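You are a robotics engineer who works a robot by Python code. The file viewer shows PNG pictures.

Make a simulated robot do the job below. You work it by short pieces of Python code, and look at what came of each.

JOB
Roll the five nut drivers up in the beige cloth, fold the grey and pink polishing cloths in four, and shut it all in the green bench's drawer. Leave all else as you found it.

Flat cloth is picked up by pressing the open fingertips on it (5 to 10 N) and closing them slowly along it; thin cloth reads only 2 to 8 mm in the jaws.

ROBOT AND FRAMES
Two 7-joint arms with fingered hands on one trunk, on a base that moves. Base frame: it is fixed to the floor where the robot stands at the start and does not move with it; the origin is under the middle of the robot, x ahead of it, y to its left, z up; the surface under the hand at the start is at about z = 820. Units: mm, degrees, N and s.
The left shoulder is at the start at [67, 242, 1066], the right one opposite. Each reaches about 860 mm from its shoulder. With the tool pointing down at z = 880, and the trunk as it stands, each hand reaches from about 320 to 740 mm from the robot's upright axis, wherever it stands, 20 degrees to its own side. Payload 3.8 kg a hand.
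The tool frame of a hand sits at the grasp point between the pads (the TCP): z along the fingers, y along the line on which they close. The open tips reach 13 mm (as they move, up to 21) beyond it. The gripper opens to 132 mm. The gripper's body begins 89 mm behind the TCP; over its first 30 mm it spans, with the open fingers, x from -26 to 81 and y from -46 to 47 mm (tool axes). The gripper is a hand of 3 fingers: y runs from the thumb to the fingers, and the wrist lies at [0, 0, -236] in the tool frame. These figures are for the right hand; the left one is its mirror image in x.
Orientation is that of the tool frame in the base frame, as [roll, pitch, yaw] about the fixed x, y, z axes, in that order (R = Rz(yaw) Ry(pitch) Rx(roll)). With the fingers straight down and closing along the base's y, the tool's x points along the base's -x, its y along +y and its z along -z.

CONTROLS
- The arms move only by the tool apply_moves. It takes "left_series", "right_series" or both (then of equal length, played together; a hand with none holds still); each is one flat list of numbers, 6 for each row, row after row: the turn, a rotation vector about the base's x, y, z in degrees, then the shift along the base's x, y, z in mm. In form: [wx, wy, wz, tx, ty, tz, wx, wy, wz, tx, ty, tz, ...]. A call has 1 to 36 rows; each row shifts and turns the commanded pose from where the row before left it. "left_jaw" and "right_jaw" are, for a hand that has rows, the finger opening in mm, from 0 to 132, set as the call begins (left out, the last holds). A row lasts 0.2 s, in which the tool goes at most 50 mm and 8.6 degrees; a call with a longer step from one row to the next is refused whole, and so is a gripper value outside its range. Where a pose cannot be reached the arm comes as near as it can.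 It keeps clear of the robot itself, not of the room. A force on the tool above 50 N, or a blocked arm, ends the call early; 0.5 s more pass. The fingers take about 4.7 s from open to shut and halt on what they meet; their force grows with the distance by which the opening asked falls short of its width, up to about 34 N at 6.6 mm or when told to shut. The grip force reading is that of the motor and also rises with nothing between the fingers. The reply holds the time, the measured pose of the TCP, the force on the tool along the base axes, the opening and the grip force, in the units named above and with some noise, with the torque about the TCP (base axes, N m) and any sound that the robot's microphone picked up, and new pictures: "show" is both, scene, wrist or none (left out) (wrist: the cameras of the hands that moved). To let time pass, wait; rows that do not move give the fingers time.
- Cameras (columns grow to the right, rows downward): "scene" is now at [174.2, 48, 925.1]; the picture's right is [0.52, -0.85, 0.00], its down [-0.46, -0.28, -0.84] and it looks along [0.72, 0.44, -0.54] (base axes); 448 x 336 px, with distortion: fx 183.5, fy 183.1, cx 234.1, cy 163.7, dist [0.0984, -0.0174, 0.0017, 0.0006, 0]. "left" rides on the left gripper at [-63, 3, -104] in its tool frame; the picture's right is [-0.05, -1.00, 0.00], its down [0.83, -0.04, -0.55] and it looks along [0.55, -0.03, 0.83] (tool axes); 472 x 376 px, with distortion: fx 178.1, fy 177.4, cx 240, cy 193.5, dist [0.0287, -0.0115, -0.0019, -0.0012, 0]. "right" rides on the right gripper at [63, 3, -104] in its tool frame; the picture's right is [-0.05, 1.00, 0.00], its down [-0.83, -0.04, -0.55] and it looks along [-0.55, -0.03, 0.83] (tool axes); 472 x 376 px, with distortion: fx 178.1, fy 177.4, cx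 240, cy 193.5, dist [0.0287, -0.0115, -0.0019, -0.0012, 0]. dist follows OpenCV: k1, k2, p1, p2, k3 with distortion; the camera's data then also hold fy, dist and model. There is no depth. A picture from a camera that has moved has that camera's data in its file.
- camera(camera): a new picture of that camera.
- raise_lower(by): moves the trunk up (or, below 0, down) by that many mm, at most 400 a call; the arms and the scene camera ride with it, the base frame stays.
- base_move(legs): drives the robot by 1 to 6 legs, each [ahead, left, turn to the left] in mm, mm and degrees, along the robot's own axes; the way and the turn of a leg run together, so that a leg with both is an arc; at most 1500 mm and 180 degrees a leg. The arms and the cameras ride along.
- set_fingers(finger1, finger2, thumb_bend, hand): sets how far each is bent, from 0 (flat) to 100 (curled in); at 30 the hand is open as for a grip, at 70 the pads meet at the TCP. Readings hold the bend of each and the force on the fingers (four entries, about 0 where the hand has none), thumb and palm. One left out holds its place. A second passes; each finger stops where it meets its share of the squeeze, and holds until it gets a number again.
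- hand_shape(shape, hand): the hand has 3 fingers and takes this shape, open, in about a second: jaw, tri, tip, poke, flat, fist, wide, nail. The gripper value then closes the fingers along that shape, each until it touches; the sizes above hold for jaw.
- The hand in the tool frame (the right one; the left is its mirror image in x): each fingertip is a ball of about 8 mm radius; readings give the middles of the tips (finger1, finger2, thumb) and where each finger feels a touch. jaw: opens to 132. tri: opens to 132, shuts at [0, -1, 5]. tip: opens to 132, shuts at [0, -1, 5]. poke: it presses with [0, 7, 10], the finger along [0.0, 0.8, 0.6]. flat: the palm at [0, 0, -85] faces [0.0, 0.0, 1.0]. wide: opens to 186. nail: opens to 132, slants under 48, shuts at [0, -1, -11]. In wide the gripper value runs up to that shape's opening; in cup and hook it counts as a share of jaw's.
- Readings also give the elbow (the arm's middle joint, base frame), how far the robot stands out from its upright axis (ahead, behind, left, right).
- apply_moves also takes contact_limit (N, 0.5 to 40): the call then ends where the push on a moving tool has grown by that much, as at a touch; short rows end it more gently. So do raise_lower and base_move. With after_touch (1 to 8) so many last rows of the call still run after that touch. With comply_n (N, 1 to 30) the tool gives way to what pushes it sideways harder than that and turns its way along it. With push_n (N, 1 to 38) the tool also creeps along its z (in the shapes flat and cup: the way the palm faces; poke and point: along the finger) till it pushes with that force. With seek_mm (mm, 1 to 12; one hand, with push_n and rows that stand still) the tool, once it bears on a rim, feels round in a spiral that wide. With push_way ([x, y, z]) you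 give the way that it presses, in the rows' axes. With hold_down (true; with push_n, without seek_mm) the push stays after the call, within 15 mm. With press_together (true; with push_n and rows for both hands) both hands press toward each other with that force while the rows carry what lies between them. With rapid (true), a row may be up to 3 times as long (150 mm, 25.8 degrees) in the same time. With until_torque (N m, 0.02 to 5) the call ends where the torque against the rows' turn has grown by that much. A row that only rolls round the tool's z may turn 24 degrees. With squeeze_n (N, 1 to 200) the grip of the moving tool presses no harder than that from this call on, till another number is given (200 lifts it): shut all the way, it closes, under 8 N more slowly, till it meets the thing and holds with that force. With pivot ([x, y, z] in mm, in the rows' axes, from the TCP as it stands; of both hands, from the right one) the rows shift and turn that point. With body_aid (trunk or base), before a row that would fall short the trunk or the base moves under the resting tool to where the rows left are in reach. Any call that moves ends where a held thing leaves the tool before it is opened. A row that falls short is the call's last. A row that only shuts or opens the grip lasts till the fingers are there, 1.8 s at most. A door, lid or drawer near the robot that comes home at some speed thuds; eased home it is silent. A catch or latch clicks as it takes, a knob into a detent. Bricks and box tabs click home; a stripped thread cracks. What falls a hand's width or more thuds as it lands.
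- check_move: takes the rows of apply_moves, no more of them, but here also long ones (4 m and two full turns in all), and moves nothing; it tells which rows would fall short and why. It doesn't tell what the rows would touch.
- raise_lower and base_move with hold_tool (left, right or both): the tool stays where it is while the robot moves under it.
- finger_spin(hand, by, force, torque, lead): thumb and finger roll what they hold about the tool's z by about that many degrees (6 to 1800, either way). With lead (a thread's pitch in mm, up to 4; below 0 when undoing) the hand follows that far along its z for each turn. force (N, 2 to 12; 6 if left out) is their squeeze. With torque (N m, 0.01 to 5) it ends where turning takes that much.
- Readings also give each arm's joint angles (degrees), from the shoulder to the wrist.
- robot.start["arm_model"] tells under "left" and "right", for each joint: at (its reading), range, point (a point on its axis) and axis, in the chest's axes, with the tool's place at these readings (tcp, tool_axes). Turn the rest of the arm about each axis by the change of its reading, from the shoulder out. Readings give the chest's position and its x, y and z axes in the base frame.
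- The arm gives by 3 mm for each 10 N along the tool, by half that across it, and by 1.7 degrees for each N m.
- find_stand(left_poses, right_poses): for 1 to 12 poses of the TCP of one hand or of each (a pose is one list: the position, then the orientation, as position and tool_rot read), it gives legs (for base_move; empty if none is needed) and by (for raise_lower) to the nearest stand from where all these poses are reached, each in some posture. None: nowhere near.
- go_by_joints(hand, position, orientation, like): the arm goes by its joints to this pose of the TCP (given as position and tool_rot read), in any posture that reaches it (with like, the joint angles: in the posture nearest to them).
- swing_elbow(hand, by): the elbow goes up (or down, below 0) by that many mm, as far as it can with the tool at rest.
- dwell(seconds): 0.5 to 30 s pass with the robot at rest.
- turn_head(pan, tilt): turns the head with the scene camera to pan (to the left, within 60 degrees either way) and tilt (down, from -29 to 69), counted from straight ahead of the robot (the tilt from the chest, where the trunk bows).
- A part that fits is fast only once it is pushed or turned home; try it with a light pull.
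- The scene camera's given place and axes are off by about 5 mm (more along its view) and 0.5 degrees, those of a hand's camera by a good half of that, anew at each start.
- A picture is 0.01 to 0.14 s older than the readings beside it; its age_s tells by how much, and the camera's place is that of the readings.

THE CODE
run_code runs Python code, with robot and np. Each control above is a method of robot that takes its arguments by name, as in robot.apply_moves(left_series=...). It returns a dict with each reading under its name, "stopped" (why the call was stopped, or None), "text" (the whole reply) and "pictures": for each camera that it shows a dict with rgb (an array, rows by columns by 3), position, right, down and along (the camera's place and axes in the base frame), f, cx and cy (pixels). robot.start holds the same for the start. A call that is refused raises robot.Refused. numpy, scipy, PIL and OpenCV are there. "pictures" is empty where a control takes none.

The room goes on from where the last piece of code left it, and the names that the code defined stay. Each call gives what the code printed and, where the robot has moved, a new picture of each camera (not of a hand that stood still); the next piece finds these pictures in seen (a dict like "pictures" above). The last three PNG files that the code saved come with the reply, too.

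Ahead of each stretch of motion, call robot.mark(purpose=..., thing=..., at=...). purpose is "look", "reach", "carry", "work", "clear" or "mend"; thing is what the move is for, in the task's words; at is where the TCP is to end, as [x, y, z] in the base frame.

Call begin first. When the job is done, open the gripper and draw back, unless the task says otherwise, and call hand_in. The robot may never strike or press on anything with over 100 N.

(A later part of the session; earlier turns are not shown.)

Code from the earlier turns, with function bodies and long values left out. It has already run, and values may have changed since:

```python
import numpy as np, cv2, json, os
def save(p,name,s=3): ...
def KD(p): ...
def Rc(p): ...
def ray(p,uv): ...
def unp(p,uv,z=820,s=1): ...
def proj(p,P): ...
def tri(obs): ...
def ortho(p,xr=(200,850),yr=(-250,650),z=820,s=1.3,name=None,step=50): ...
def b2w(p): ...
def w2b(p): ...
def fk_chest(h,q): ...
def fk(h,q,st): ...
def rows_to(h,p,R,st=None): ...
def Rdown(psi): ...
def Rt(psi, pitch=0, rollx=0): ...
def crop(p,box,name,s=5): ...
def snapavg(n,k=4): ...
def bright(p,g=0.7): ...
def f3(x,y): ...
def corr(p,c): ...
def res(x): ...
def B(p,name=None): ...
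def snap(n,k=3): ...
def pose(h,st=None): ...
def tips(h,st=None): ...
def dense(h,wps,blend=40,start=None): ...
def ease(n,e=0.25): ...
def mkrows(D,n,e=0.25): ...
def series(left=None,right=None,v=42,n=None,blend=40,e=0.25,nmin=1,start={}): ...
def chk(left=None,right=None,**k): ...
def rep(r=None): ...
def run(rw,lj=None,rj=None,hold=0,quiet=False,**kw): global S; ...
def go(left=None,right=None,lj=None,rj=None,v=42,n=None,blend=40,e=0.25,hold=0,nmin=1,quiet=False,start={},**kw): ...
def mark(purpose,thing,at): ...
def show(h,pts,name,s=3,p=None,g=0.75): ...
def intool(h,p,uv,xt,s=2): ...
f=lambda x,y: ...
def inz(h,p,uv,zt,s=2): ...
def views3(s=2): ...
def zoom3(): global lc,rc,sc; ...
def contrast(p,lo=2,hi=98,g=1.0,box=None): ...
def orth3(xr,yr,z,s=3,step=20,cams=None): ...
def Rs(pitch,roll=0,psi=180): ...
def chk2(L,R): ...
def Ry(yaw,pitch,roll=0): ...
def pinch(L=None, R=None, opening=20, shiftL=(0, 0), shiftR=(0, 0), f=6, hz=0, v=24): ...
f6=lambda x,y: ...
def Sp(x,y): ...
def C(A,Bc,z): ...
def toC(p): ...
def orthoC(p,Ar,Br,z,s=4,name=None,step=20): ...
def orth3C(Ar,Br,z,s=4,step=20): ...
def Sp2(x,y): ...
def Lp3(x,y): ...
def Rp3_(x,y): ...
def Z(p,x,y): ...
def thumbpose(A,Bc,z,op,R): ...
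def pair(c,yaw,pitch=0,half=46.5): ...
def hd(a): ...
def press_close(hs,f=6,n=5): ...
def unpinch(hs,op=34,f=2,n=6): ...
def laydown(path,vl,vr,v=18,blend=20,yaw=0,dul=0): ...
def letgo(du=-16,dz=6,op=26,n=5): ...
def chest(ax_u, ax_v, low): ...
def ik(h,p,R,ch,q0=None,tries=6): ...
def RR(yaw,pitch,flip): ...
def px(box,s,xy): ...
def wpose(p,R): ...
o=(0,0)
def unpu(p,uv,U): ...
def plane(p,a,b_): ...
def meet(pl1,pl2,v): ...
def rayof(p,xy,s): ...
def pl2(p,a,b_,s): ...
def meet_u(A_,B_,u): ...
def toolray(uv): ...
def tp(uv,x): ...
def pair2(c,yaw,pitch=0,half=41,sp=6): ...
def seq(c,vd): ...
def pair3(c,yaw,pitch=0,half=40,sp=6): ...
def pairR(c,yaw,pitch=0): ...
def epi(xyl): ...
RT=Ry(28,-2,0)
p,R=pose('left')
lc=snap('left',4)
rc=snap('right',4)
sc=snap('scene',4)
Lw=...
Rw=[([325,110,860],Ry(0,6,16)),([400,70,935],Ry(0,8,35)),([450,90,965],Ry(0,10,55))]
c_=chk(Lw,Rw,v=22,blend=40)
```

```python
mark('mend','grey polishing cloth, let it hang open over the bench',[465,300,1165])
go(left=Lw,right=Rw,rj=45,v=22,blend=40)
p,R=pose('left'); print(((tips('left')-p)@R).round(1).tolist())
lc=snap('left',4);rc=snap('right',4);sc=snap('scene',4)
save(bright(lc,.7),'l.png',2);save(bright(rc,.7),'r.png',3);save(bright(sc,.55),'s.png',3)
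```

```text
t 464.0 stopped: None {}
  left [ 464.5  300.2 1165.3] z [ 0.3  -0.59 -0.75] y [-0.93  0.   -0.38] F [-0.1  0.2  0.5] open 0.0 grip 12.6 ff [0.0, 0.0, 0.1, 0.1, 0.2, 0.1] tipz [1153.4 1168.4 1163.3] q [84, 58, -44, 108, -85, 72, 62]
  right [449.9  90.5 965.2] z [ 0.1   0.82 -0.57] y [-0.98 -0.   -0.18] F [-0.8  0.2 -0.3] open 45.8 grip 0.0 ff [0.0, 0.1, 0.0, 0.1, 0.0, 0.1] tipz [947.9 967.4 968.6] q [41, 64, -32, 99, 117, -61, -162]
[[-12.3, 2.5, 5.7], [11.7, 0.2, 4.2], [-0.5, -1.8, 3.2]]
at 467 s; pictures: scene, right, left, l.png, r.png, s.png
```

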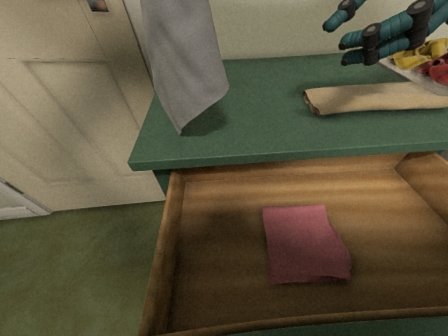

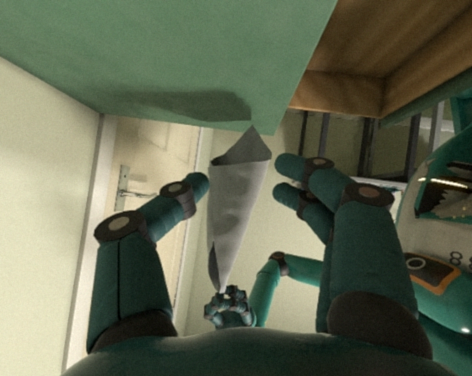

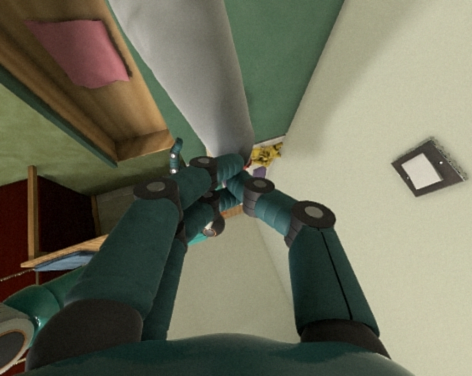

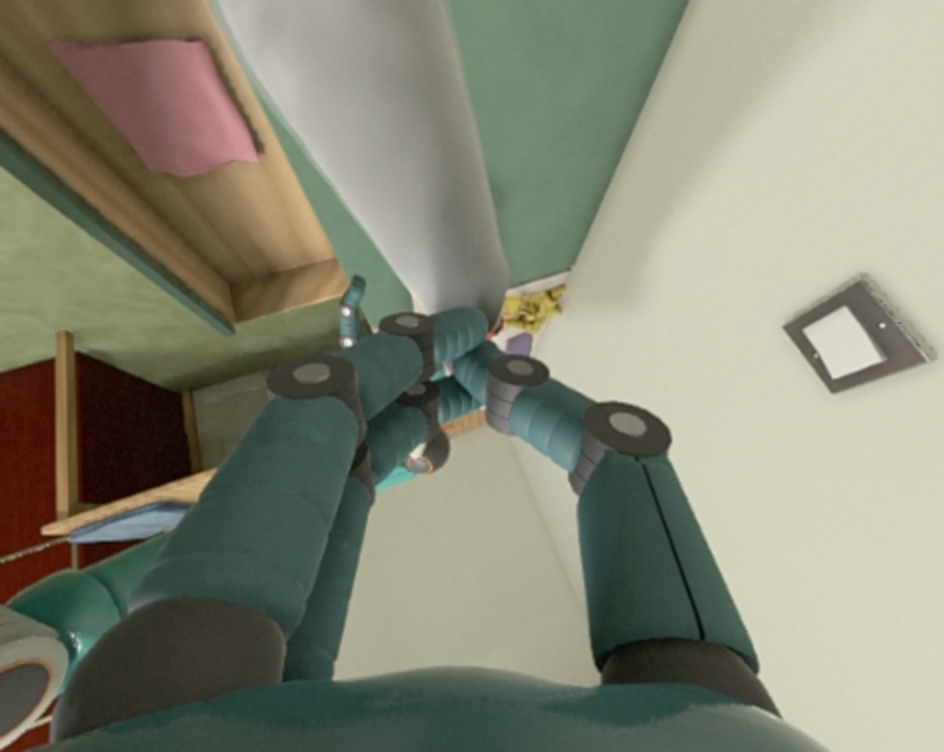

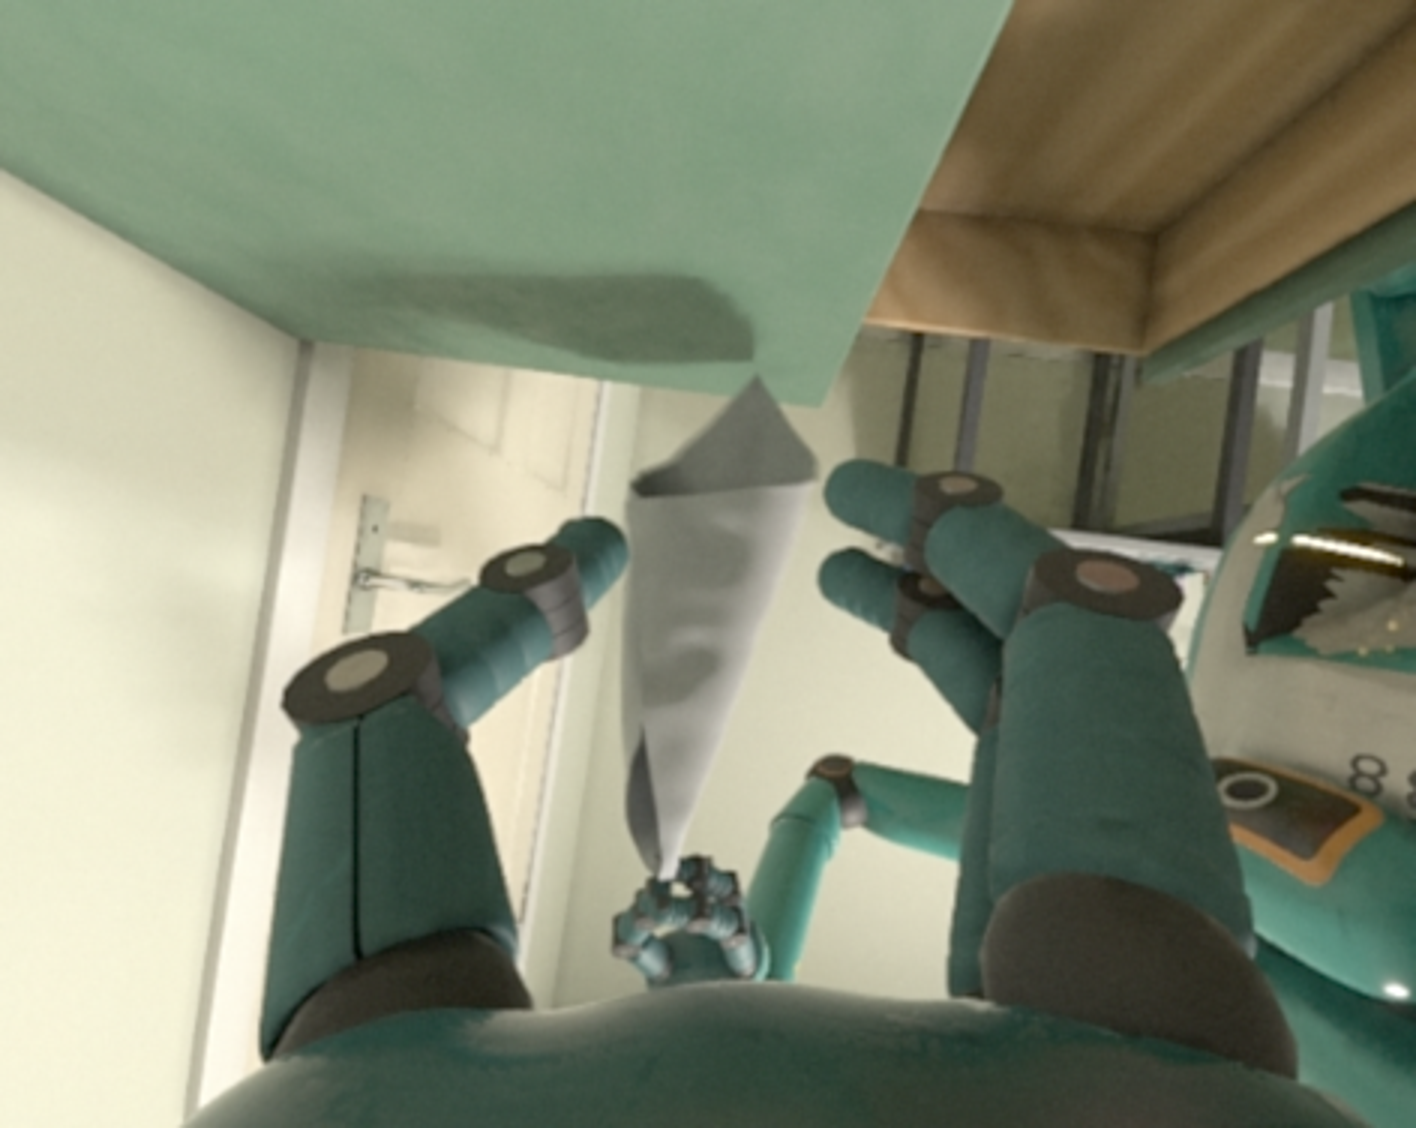

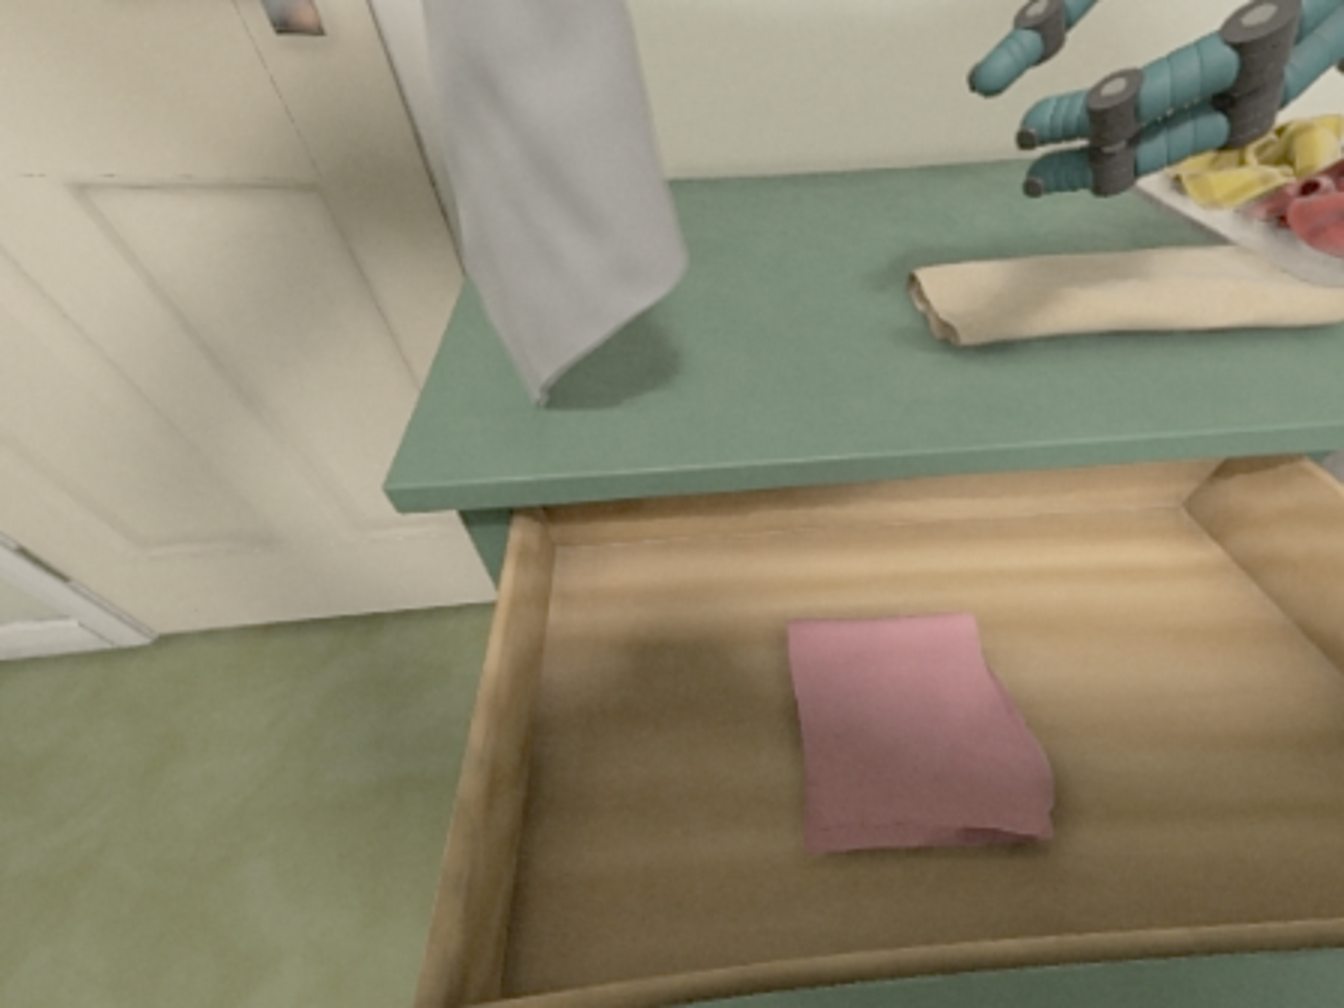

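```python
lc=snap('left',3);rc=snap('right',4);sc=snap('scene',4)
crop(contrast(rc,g=.7),(190,110,290,310),'r.png',6);crop(contrast(sc,g=.6),(130,0,250,150),'s.png',7);save(contrast(lc,g=.7),'l.png',2)
print(rc['position'],sc['position'],lc['position'])
```

```text
[446.46 -32.07 974.21] [ 176.32  255.66 1038.44] [ 445.79  412.7  1206.5 ]
at 467 s; pictures: r.png, s.png, l.png
```

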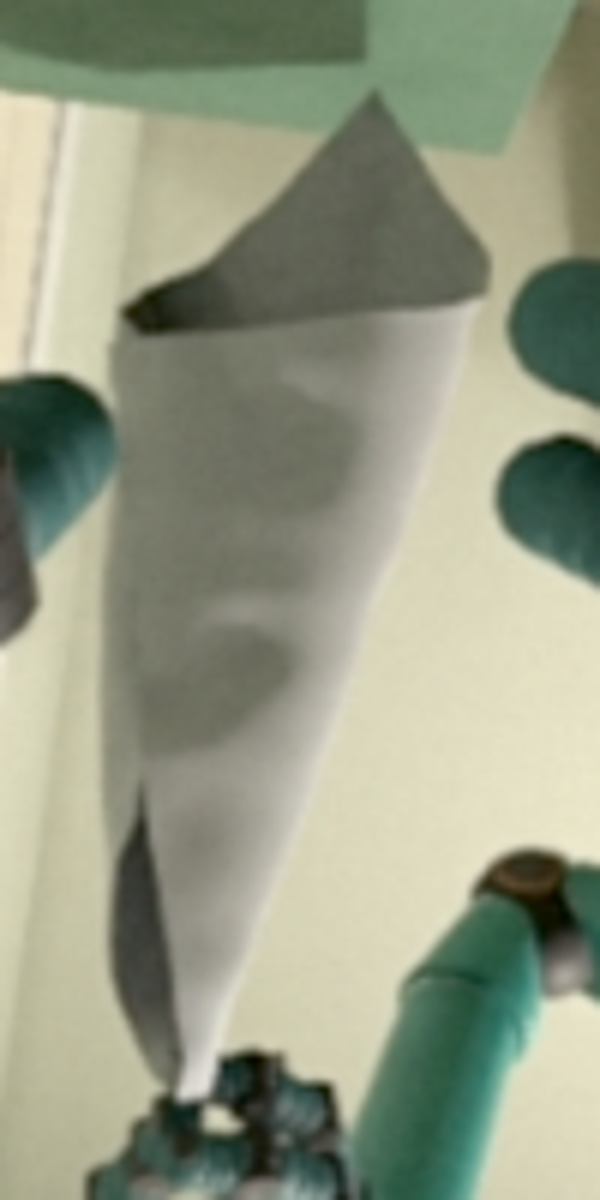

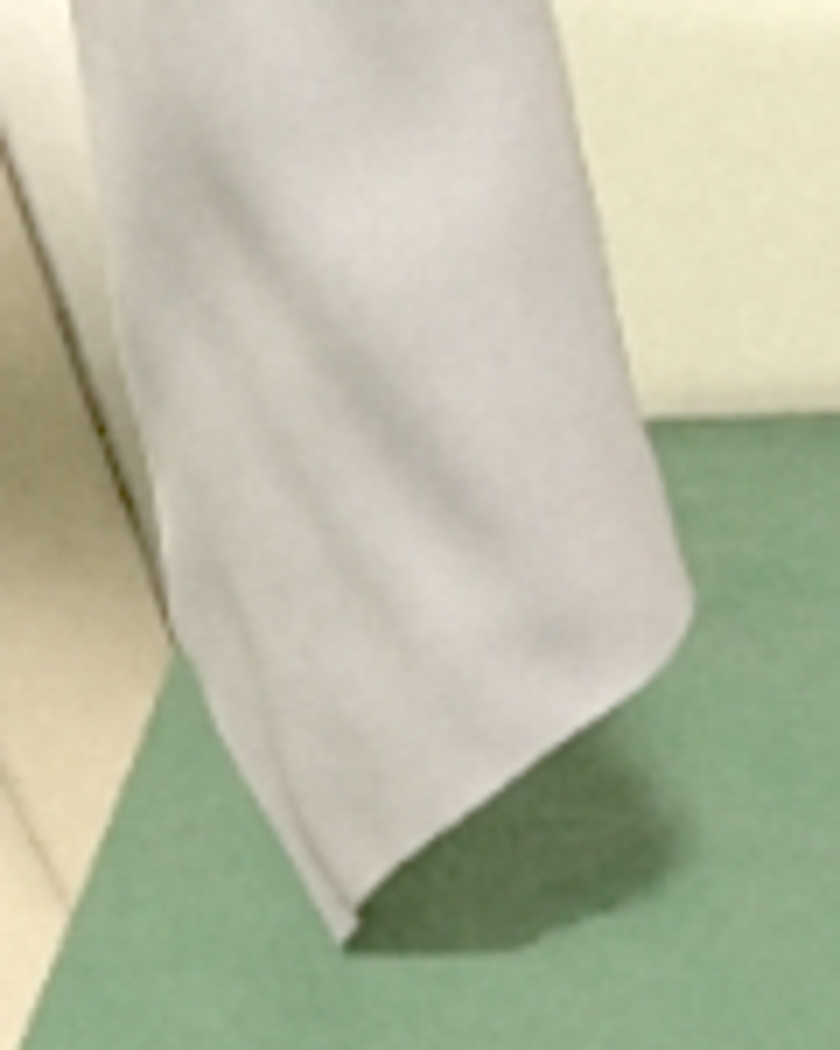

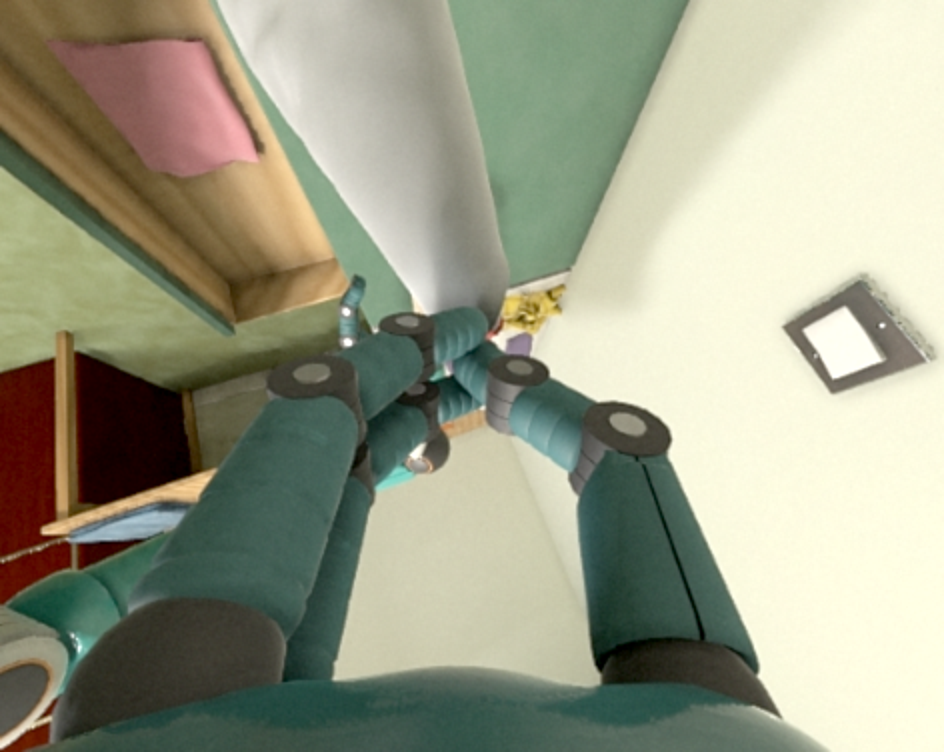

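```python
def rayc(p,uv):
    intr={'right':(178.1,177.4,240,193.5,[0.0287,-0.0115,-0.0019,-0.0012,0]),'scene':(183.5,183.1,234.1,163.7,[0.0984,-0.0174,0.0017,0.0006,0])}
    fx,fy,cx,cy,D=intr['scene' if p['rgb'].shape[1]==448 else 'right']
    n=cv2.undistortPoints(np.array([[uv]],np.float64),np.array([[fx,0,cx],[0,fy,cy],[0,0,1]]),np.array(D))[0,0]
    d=n[0]*np.array(p['right'])+n[1]*np.array(p['down'])+np.array(p['along']); return d/np.linalg.norm(d)
def atv(p,uv,v):
    d=rayc(p,uv); return p['position']+d*(v-p['position'][1])/d[1]
def tri2(obs):
    A=np.zeros((3,3));b_=np.zeros(3)
    for p,uv in obs:
        d=rayc(p,uv);M=np.eye(3)-np.outer(d,d);A+=M;b_+=M@p['position']
    X=np.linalg.solve(A,b_); return X.round(1),[round(float(np.linalg.norm(np.cross(X-p['position'],rayc(p,uv)))),1) for p,uv in obs]
br=(190,110);bs=(130,0)
pin=pose('left')[0]+5*pose('left')[1][:,2]
B0=tri2([(rc,px(br,6,(376,90))),(sc,px(bs,7,(343,947)))]);print('bottom',B0,np.linalg.norm(B0[0]-pin))
print('bend',tri2([(rc,px(br,6,(460,302))),(sc,px(bs,7,(692,600)))]))
for nm,xy in (('CR',(137,335)),('CL?',(110,343)),('far low',(122,316)),('cross',(142,790))):
    print(nm,[(atv(rc,px(br,6,xy),v).round(0).tolist(),round(float(np.linalg.norm(atv(rc,px(br,6,xy),v)-pin)))) for v in (250,270,290,310,330,350)])
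```

```text
bottom (array([453.8, 332.7, 822. ]), [0.0, 0.0]) 341.62301409892535
bend (array([425.8, 238.9, 917.1]), [5.5, 5.5])
CR [([506.0, 250.0, 930.0], 240), ([510.0, 270.0, 926.0], 241), ([514.0, 290.0, 923.0], 243), ([519.0, 310.0, 920.0], 247), ([523.0, 330.0, 917.0], 253), ([527.0, 350.0, 914.0], 261)]
CL? [([513.0, 250.0, 933.0], 238), ([518.0, 270.0, 930.0], 239), ([522.0, 290.0, 927.0], 242), ([527.0, 310.0, 924.0], 246), ([532.0, 330.0, 921.0], 252), ([536.0, 350.0, 918.0], 259)]
far low [([511.0, 250.0, 925.0], 245), ([515.0, 270.0, 922.0], 246), ([520.0, 290.0, 918.0], 249), ([524.0, 310.0, 915.0], 254), ([529.0, 330.0, 911.0], 260), ([533.0, 350.0, 908.0], 268)]
cross [([487.0, 250.0, 1049.0], 124), ([490.0, 270.0, 1054.0], 113), ([493.0, 290.0, 1059.0], 106), ([496.0, 310.0, 1065.0], 102), ([499.0, 330.0, 1070.0], 103), ([502.0, 350.0, 1075.0], 107)]
at 467 s; pictures: none, as the robot has not moved
```

```python
for R0,st in ((Ry(-18,36,-34),[655,160,1172]),(Ry(-18,48,-32),[665,150,1172])):
    Lw=[([560,230,1175],Ry(-10,30,-35)),(st,R0),([622,182,1135],R0),([520,275,985],Ry(-20,30,-32)),([412,375,850],Ry(-20,22,-28))]
    print(R0[:,2].round(2),len(series(Lw,None,v=24,blend=15)['left']),chk(Lw,None,v=26,blend=15)[:250])
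```

```text
[ 0.29 -0.68 -0.67] 36 every row is in reach
[ 0.44 -0.7  -0.57] 37 every row is in reach
at 467 s; pictures: scene
```

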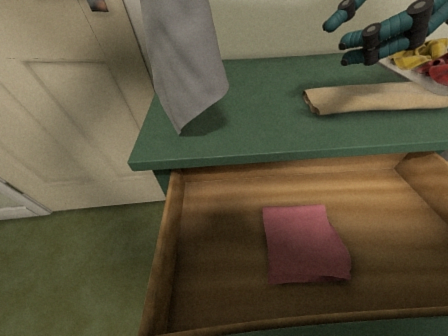

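```python
R0=Ry(-18,36,-34)
Lw=[([560,230,1175],Ry(-10,30,-35)),([657,158,1172],R0),([624,182,1135],R0),([540,258,1015],Ry(-20,31,-32))]
mark('mend','grey polishing cloth, lay it out flat',[412,375,850])
go(left=Lw,v=22,blend=15)
p,R=pose('left'); print(((tips('left')-p)@R).round(1).tolist())
lc=snap('left',3);rc=snap('right',3);sc=snap('scene',3)
save(bright(lc,.7),'l.png',2);save(bright(rc,.7),'r.png',2);crop(bright(sc,.55),(120,0,380,180),'s.png',5)
```

```text
t 473.3 stopped: None {}
  left [ 540.5  257.5 1014.6] z [ 0.23 -0.65 -0.73] y [-0.81  0.29 -0.51] F [-0.6 -0.5  0.9] open 0.0 grip 12.1 ff [0.1, 0.0, 0.0, 0.0, 0.0, 0.0] tipz [1003.6 1016.8 1013. ] q [74, 43, -52, 88, -91, 60, 25]
  right [450.1  90.6 965.6] z [ 0.1   0.82 -0.57] y [-0.98 -0.   -0.18] F [-0.5  0.5 -0.2] open 45.8 grip 0.1 ff [0.1, 0.0, 0.0, 0.0, 0.0, 0.1] tipz [948.3 967.7 969. ] q [41, 64, -32, 99, 117, -61, -162]
[[-12.3, 2.5, 5.7], [11.7, 0.2, 4.2], [-0.5, -1.8, 3.2]]
at 474 s; pictures: scene, left, l.png, r.png, s.png
```

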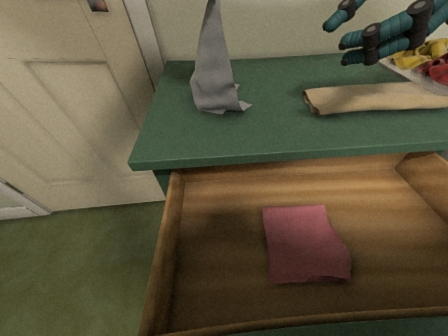

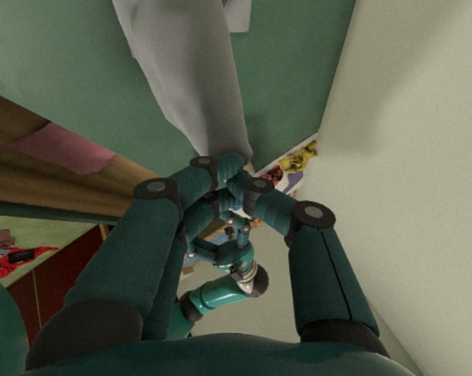

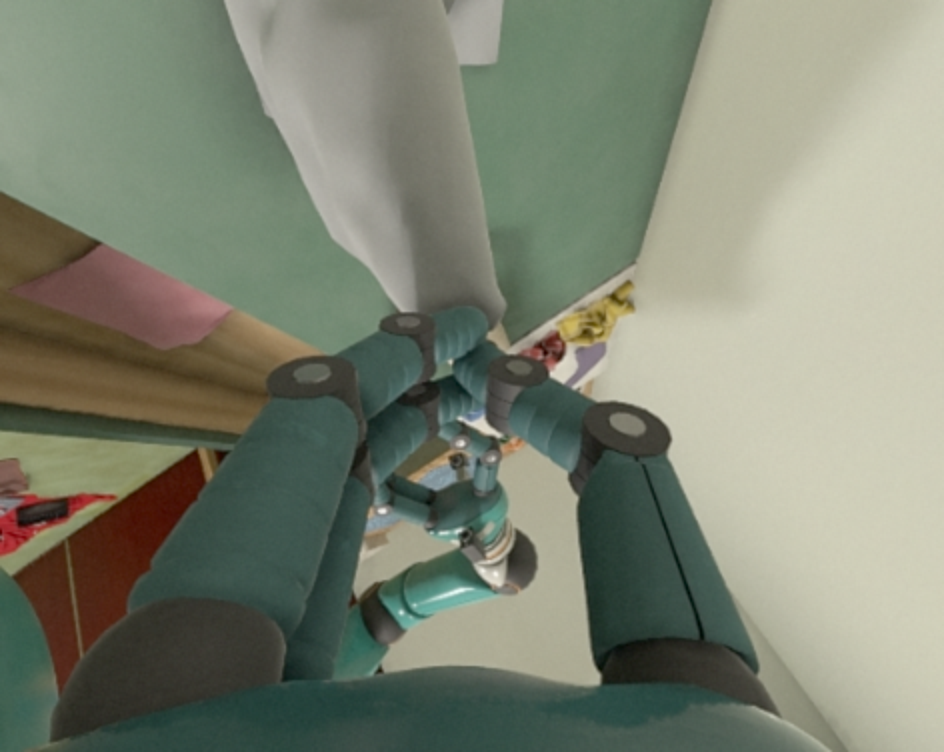

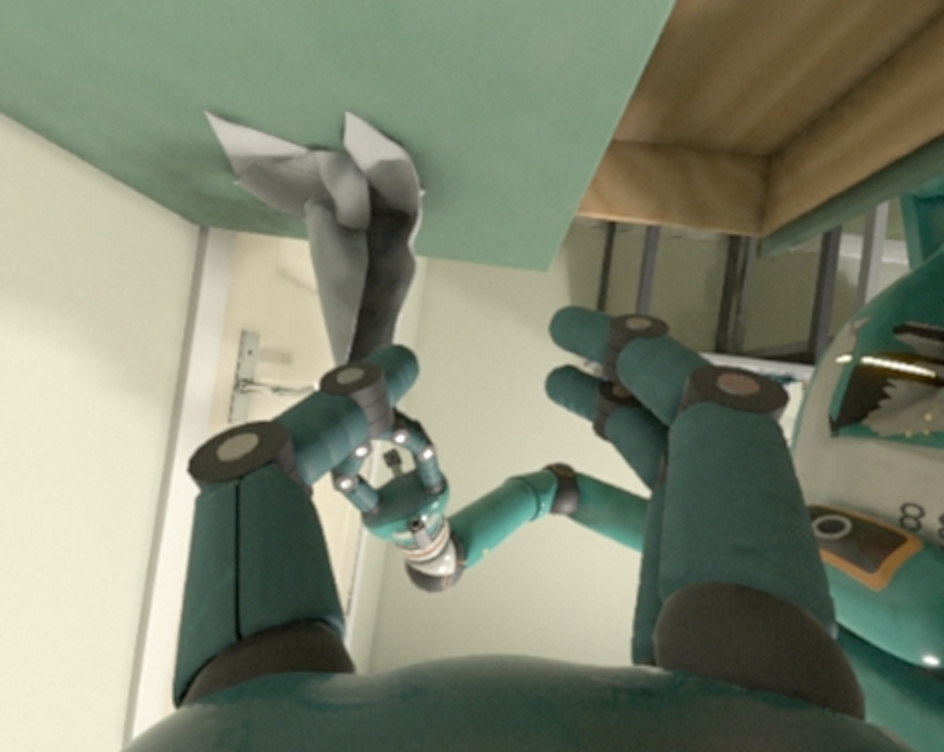

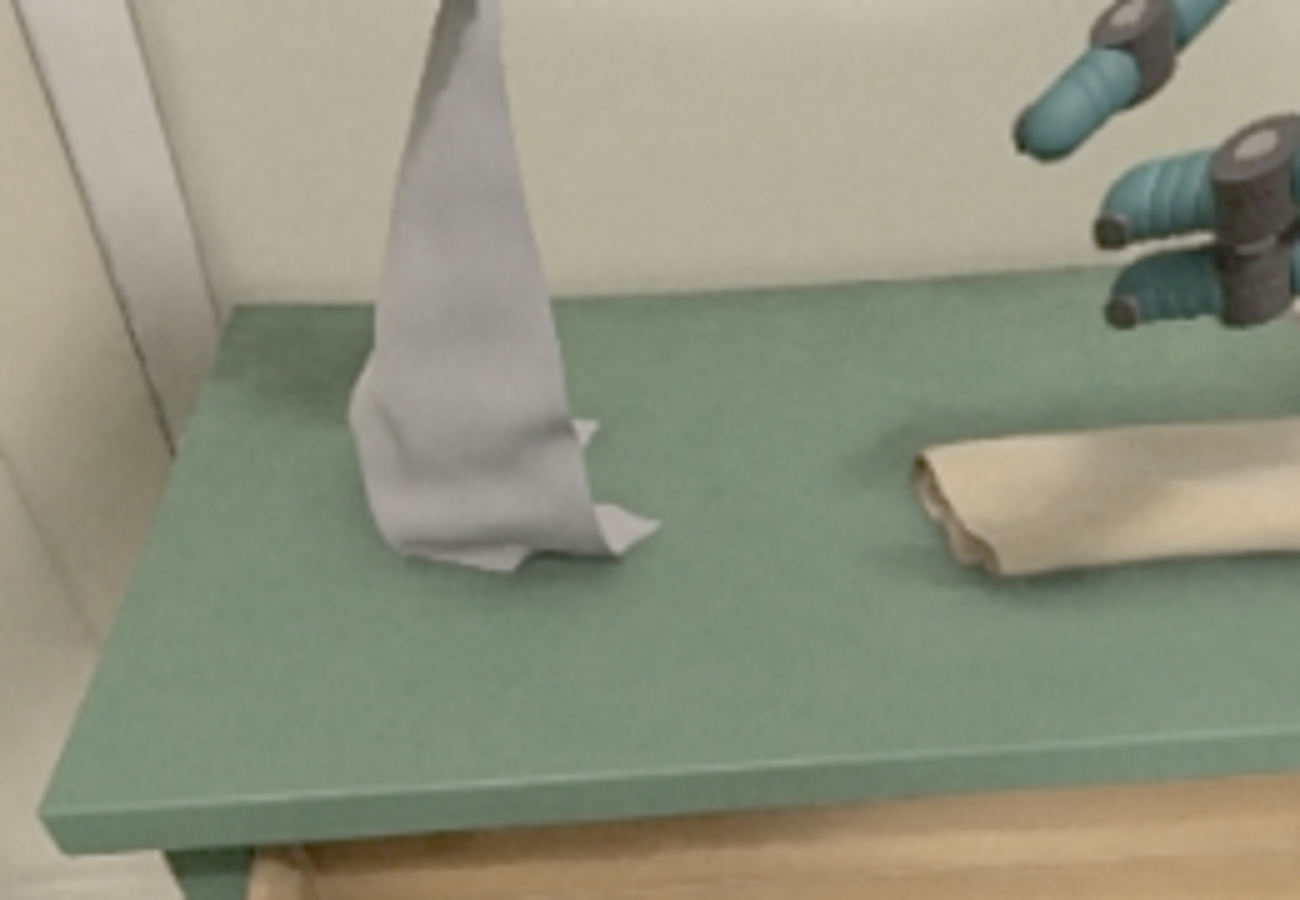

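```python
rc=snap('right',6);sc=snap('scene',6)
crop(contrast(rc,g=.7),(90,40,230,200),'r.png',8);crop(contrast(sc,g=.6),(180,50,270,125),'s.png',12)
ortho(contrast(rc,g=.7),(480,720),(150,350),z=820,s=4,name='o_r.png',step=20)
print(unp(rc,px(o,2,(347,113)),819),unp(rc,px(o,2,(205,110)),819),unp(sc,px((120,0),5,(661,523)),819),unp(sc,px((120,0),5,(600,421)),819),unp(sc,px((120,0),5,(513,571)),819))
```

```text
[[554.6  176.07 819.  ]] [[651.42 188.66 819.  ]] [[553.73 180.51 819.  ]] [[656.26 196.87 819.  ]] [[521.46 249.27 819.  ]]
at 474 s; pictures: r.png, s.png, o_r.png
```

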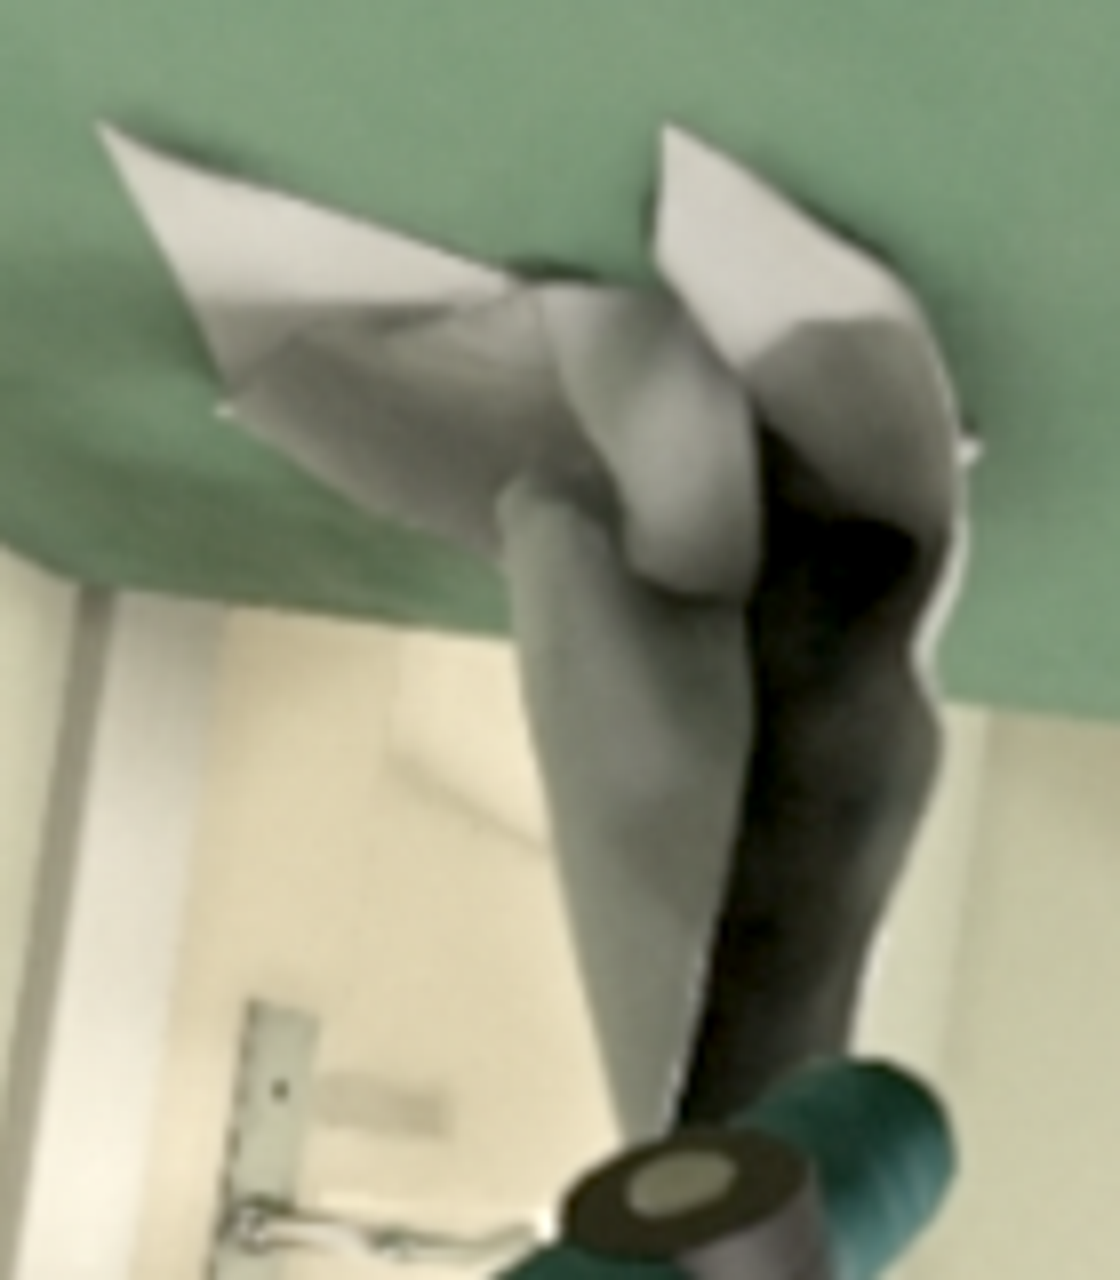

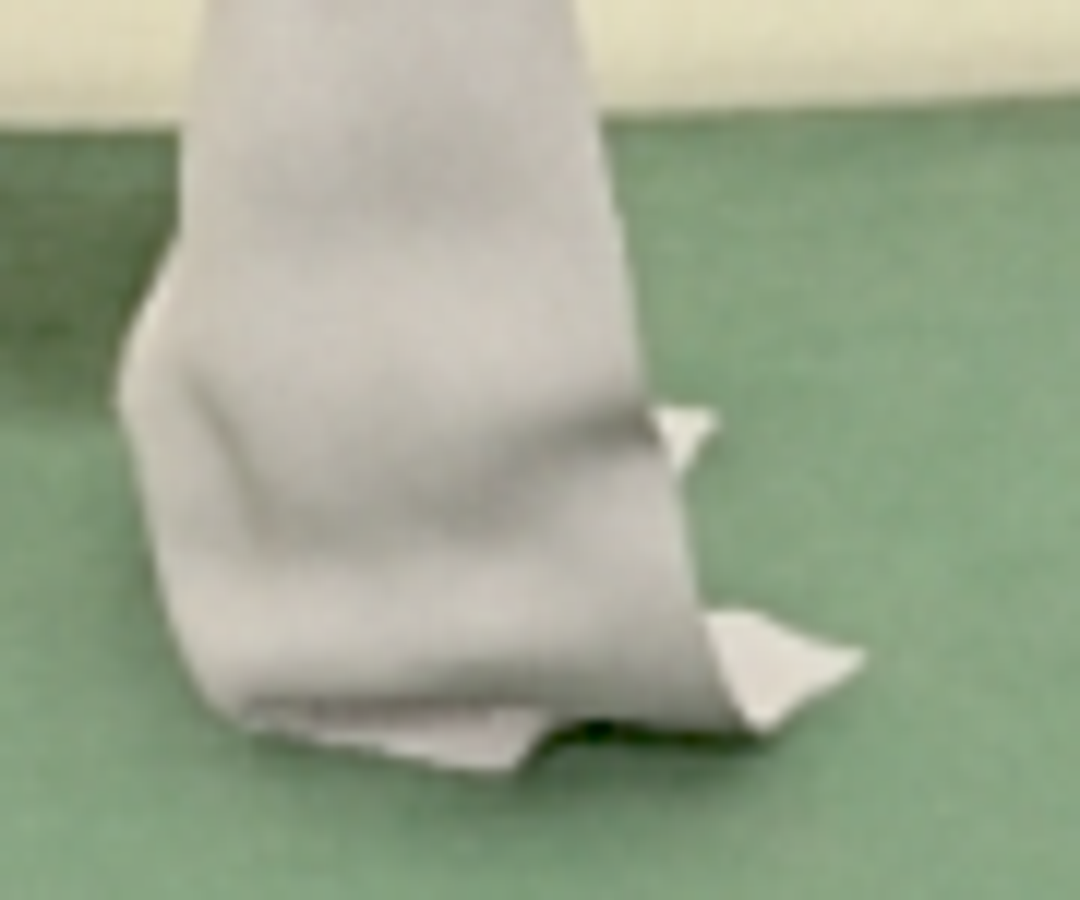

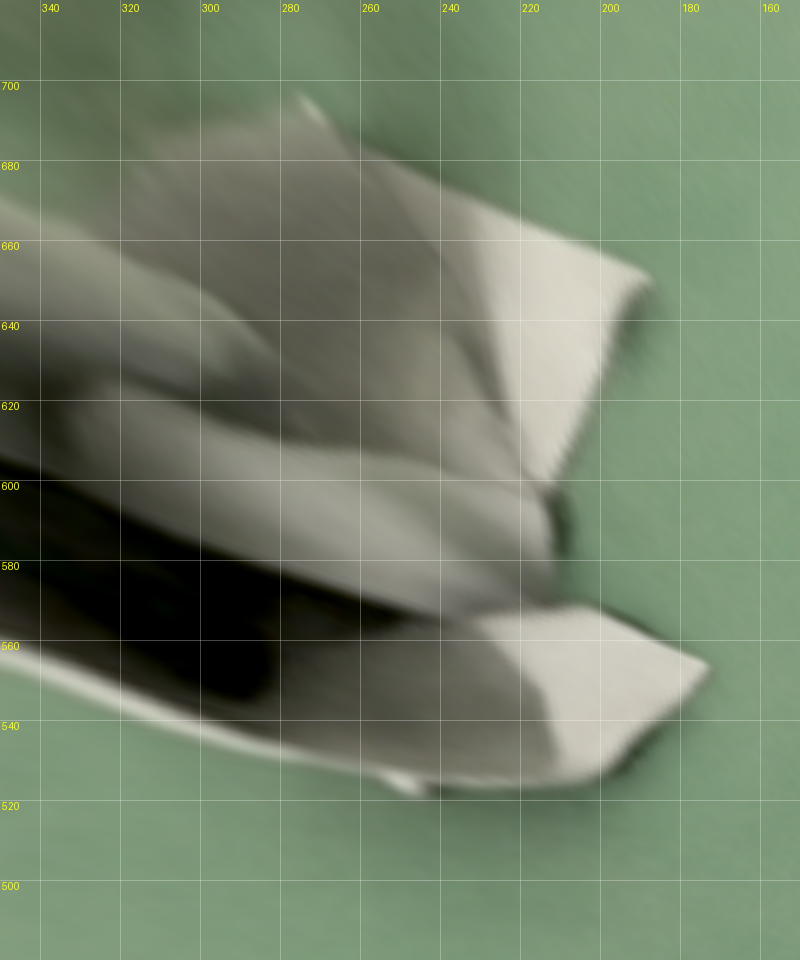

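```python
Lw=[([535,262,1108],Ry(-20,31,-32))]
Rw=[([490,115,915],Ry(0,5,45))]
print(chk(Lw,Rw,v=16))
mark('mend','grey polishing cloth, take a second corner',[530,215,880])
go(left=Lw,right=Rw,v=16)
lc=snap('left',3);rc=snap('right',4);sc=snap('scene',4)
crop(contrast(rc,g=.7),(100,60,340,300),'r.png',5);crop(contrast(sc,g=.6),(160,0,330,130),'s.png',8);save(bright(lc,.7),'l.png',2)
```

```text
every row is in reach
t 475.6 stopped: None {}
  left [ 534.6  261.4 1108.3] z [ 0.23 -0.65 -0.73] y [-0.8   0.3  -0.52] F [-0.4  0.   0.2] open 0.0 grip 11.8 ff [0.1, 0.0, 0.0, 0.0, 0.0, 0.0] tipz [1097.3 1110.4 1106.7] q [82, 46, -48, 88, -85, 67, 27]
  right [489.6 114.9 915.1] z [ 0.06  0.71 -0.7 ] y [-1.    0.   -0.09] F [-0.3  0.3 -0.1] open 45.8 grip 0.0 ff [0.0, 0.0, 0.1, 0.0, 0.0, 0.0] tipz [901.3 918.2 915.1] q [52, 56, -42, 88, 107, -65, -154]
at 477 s; pictures: scene, right, left, r.png, s.png, l.png
```

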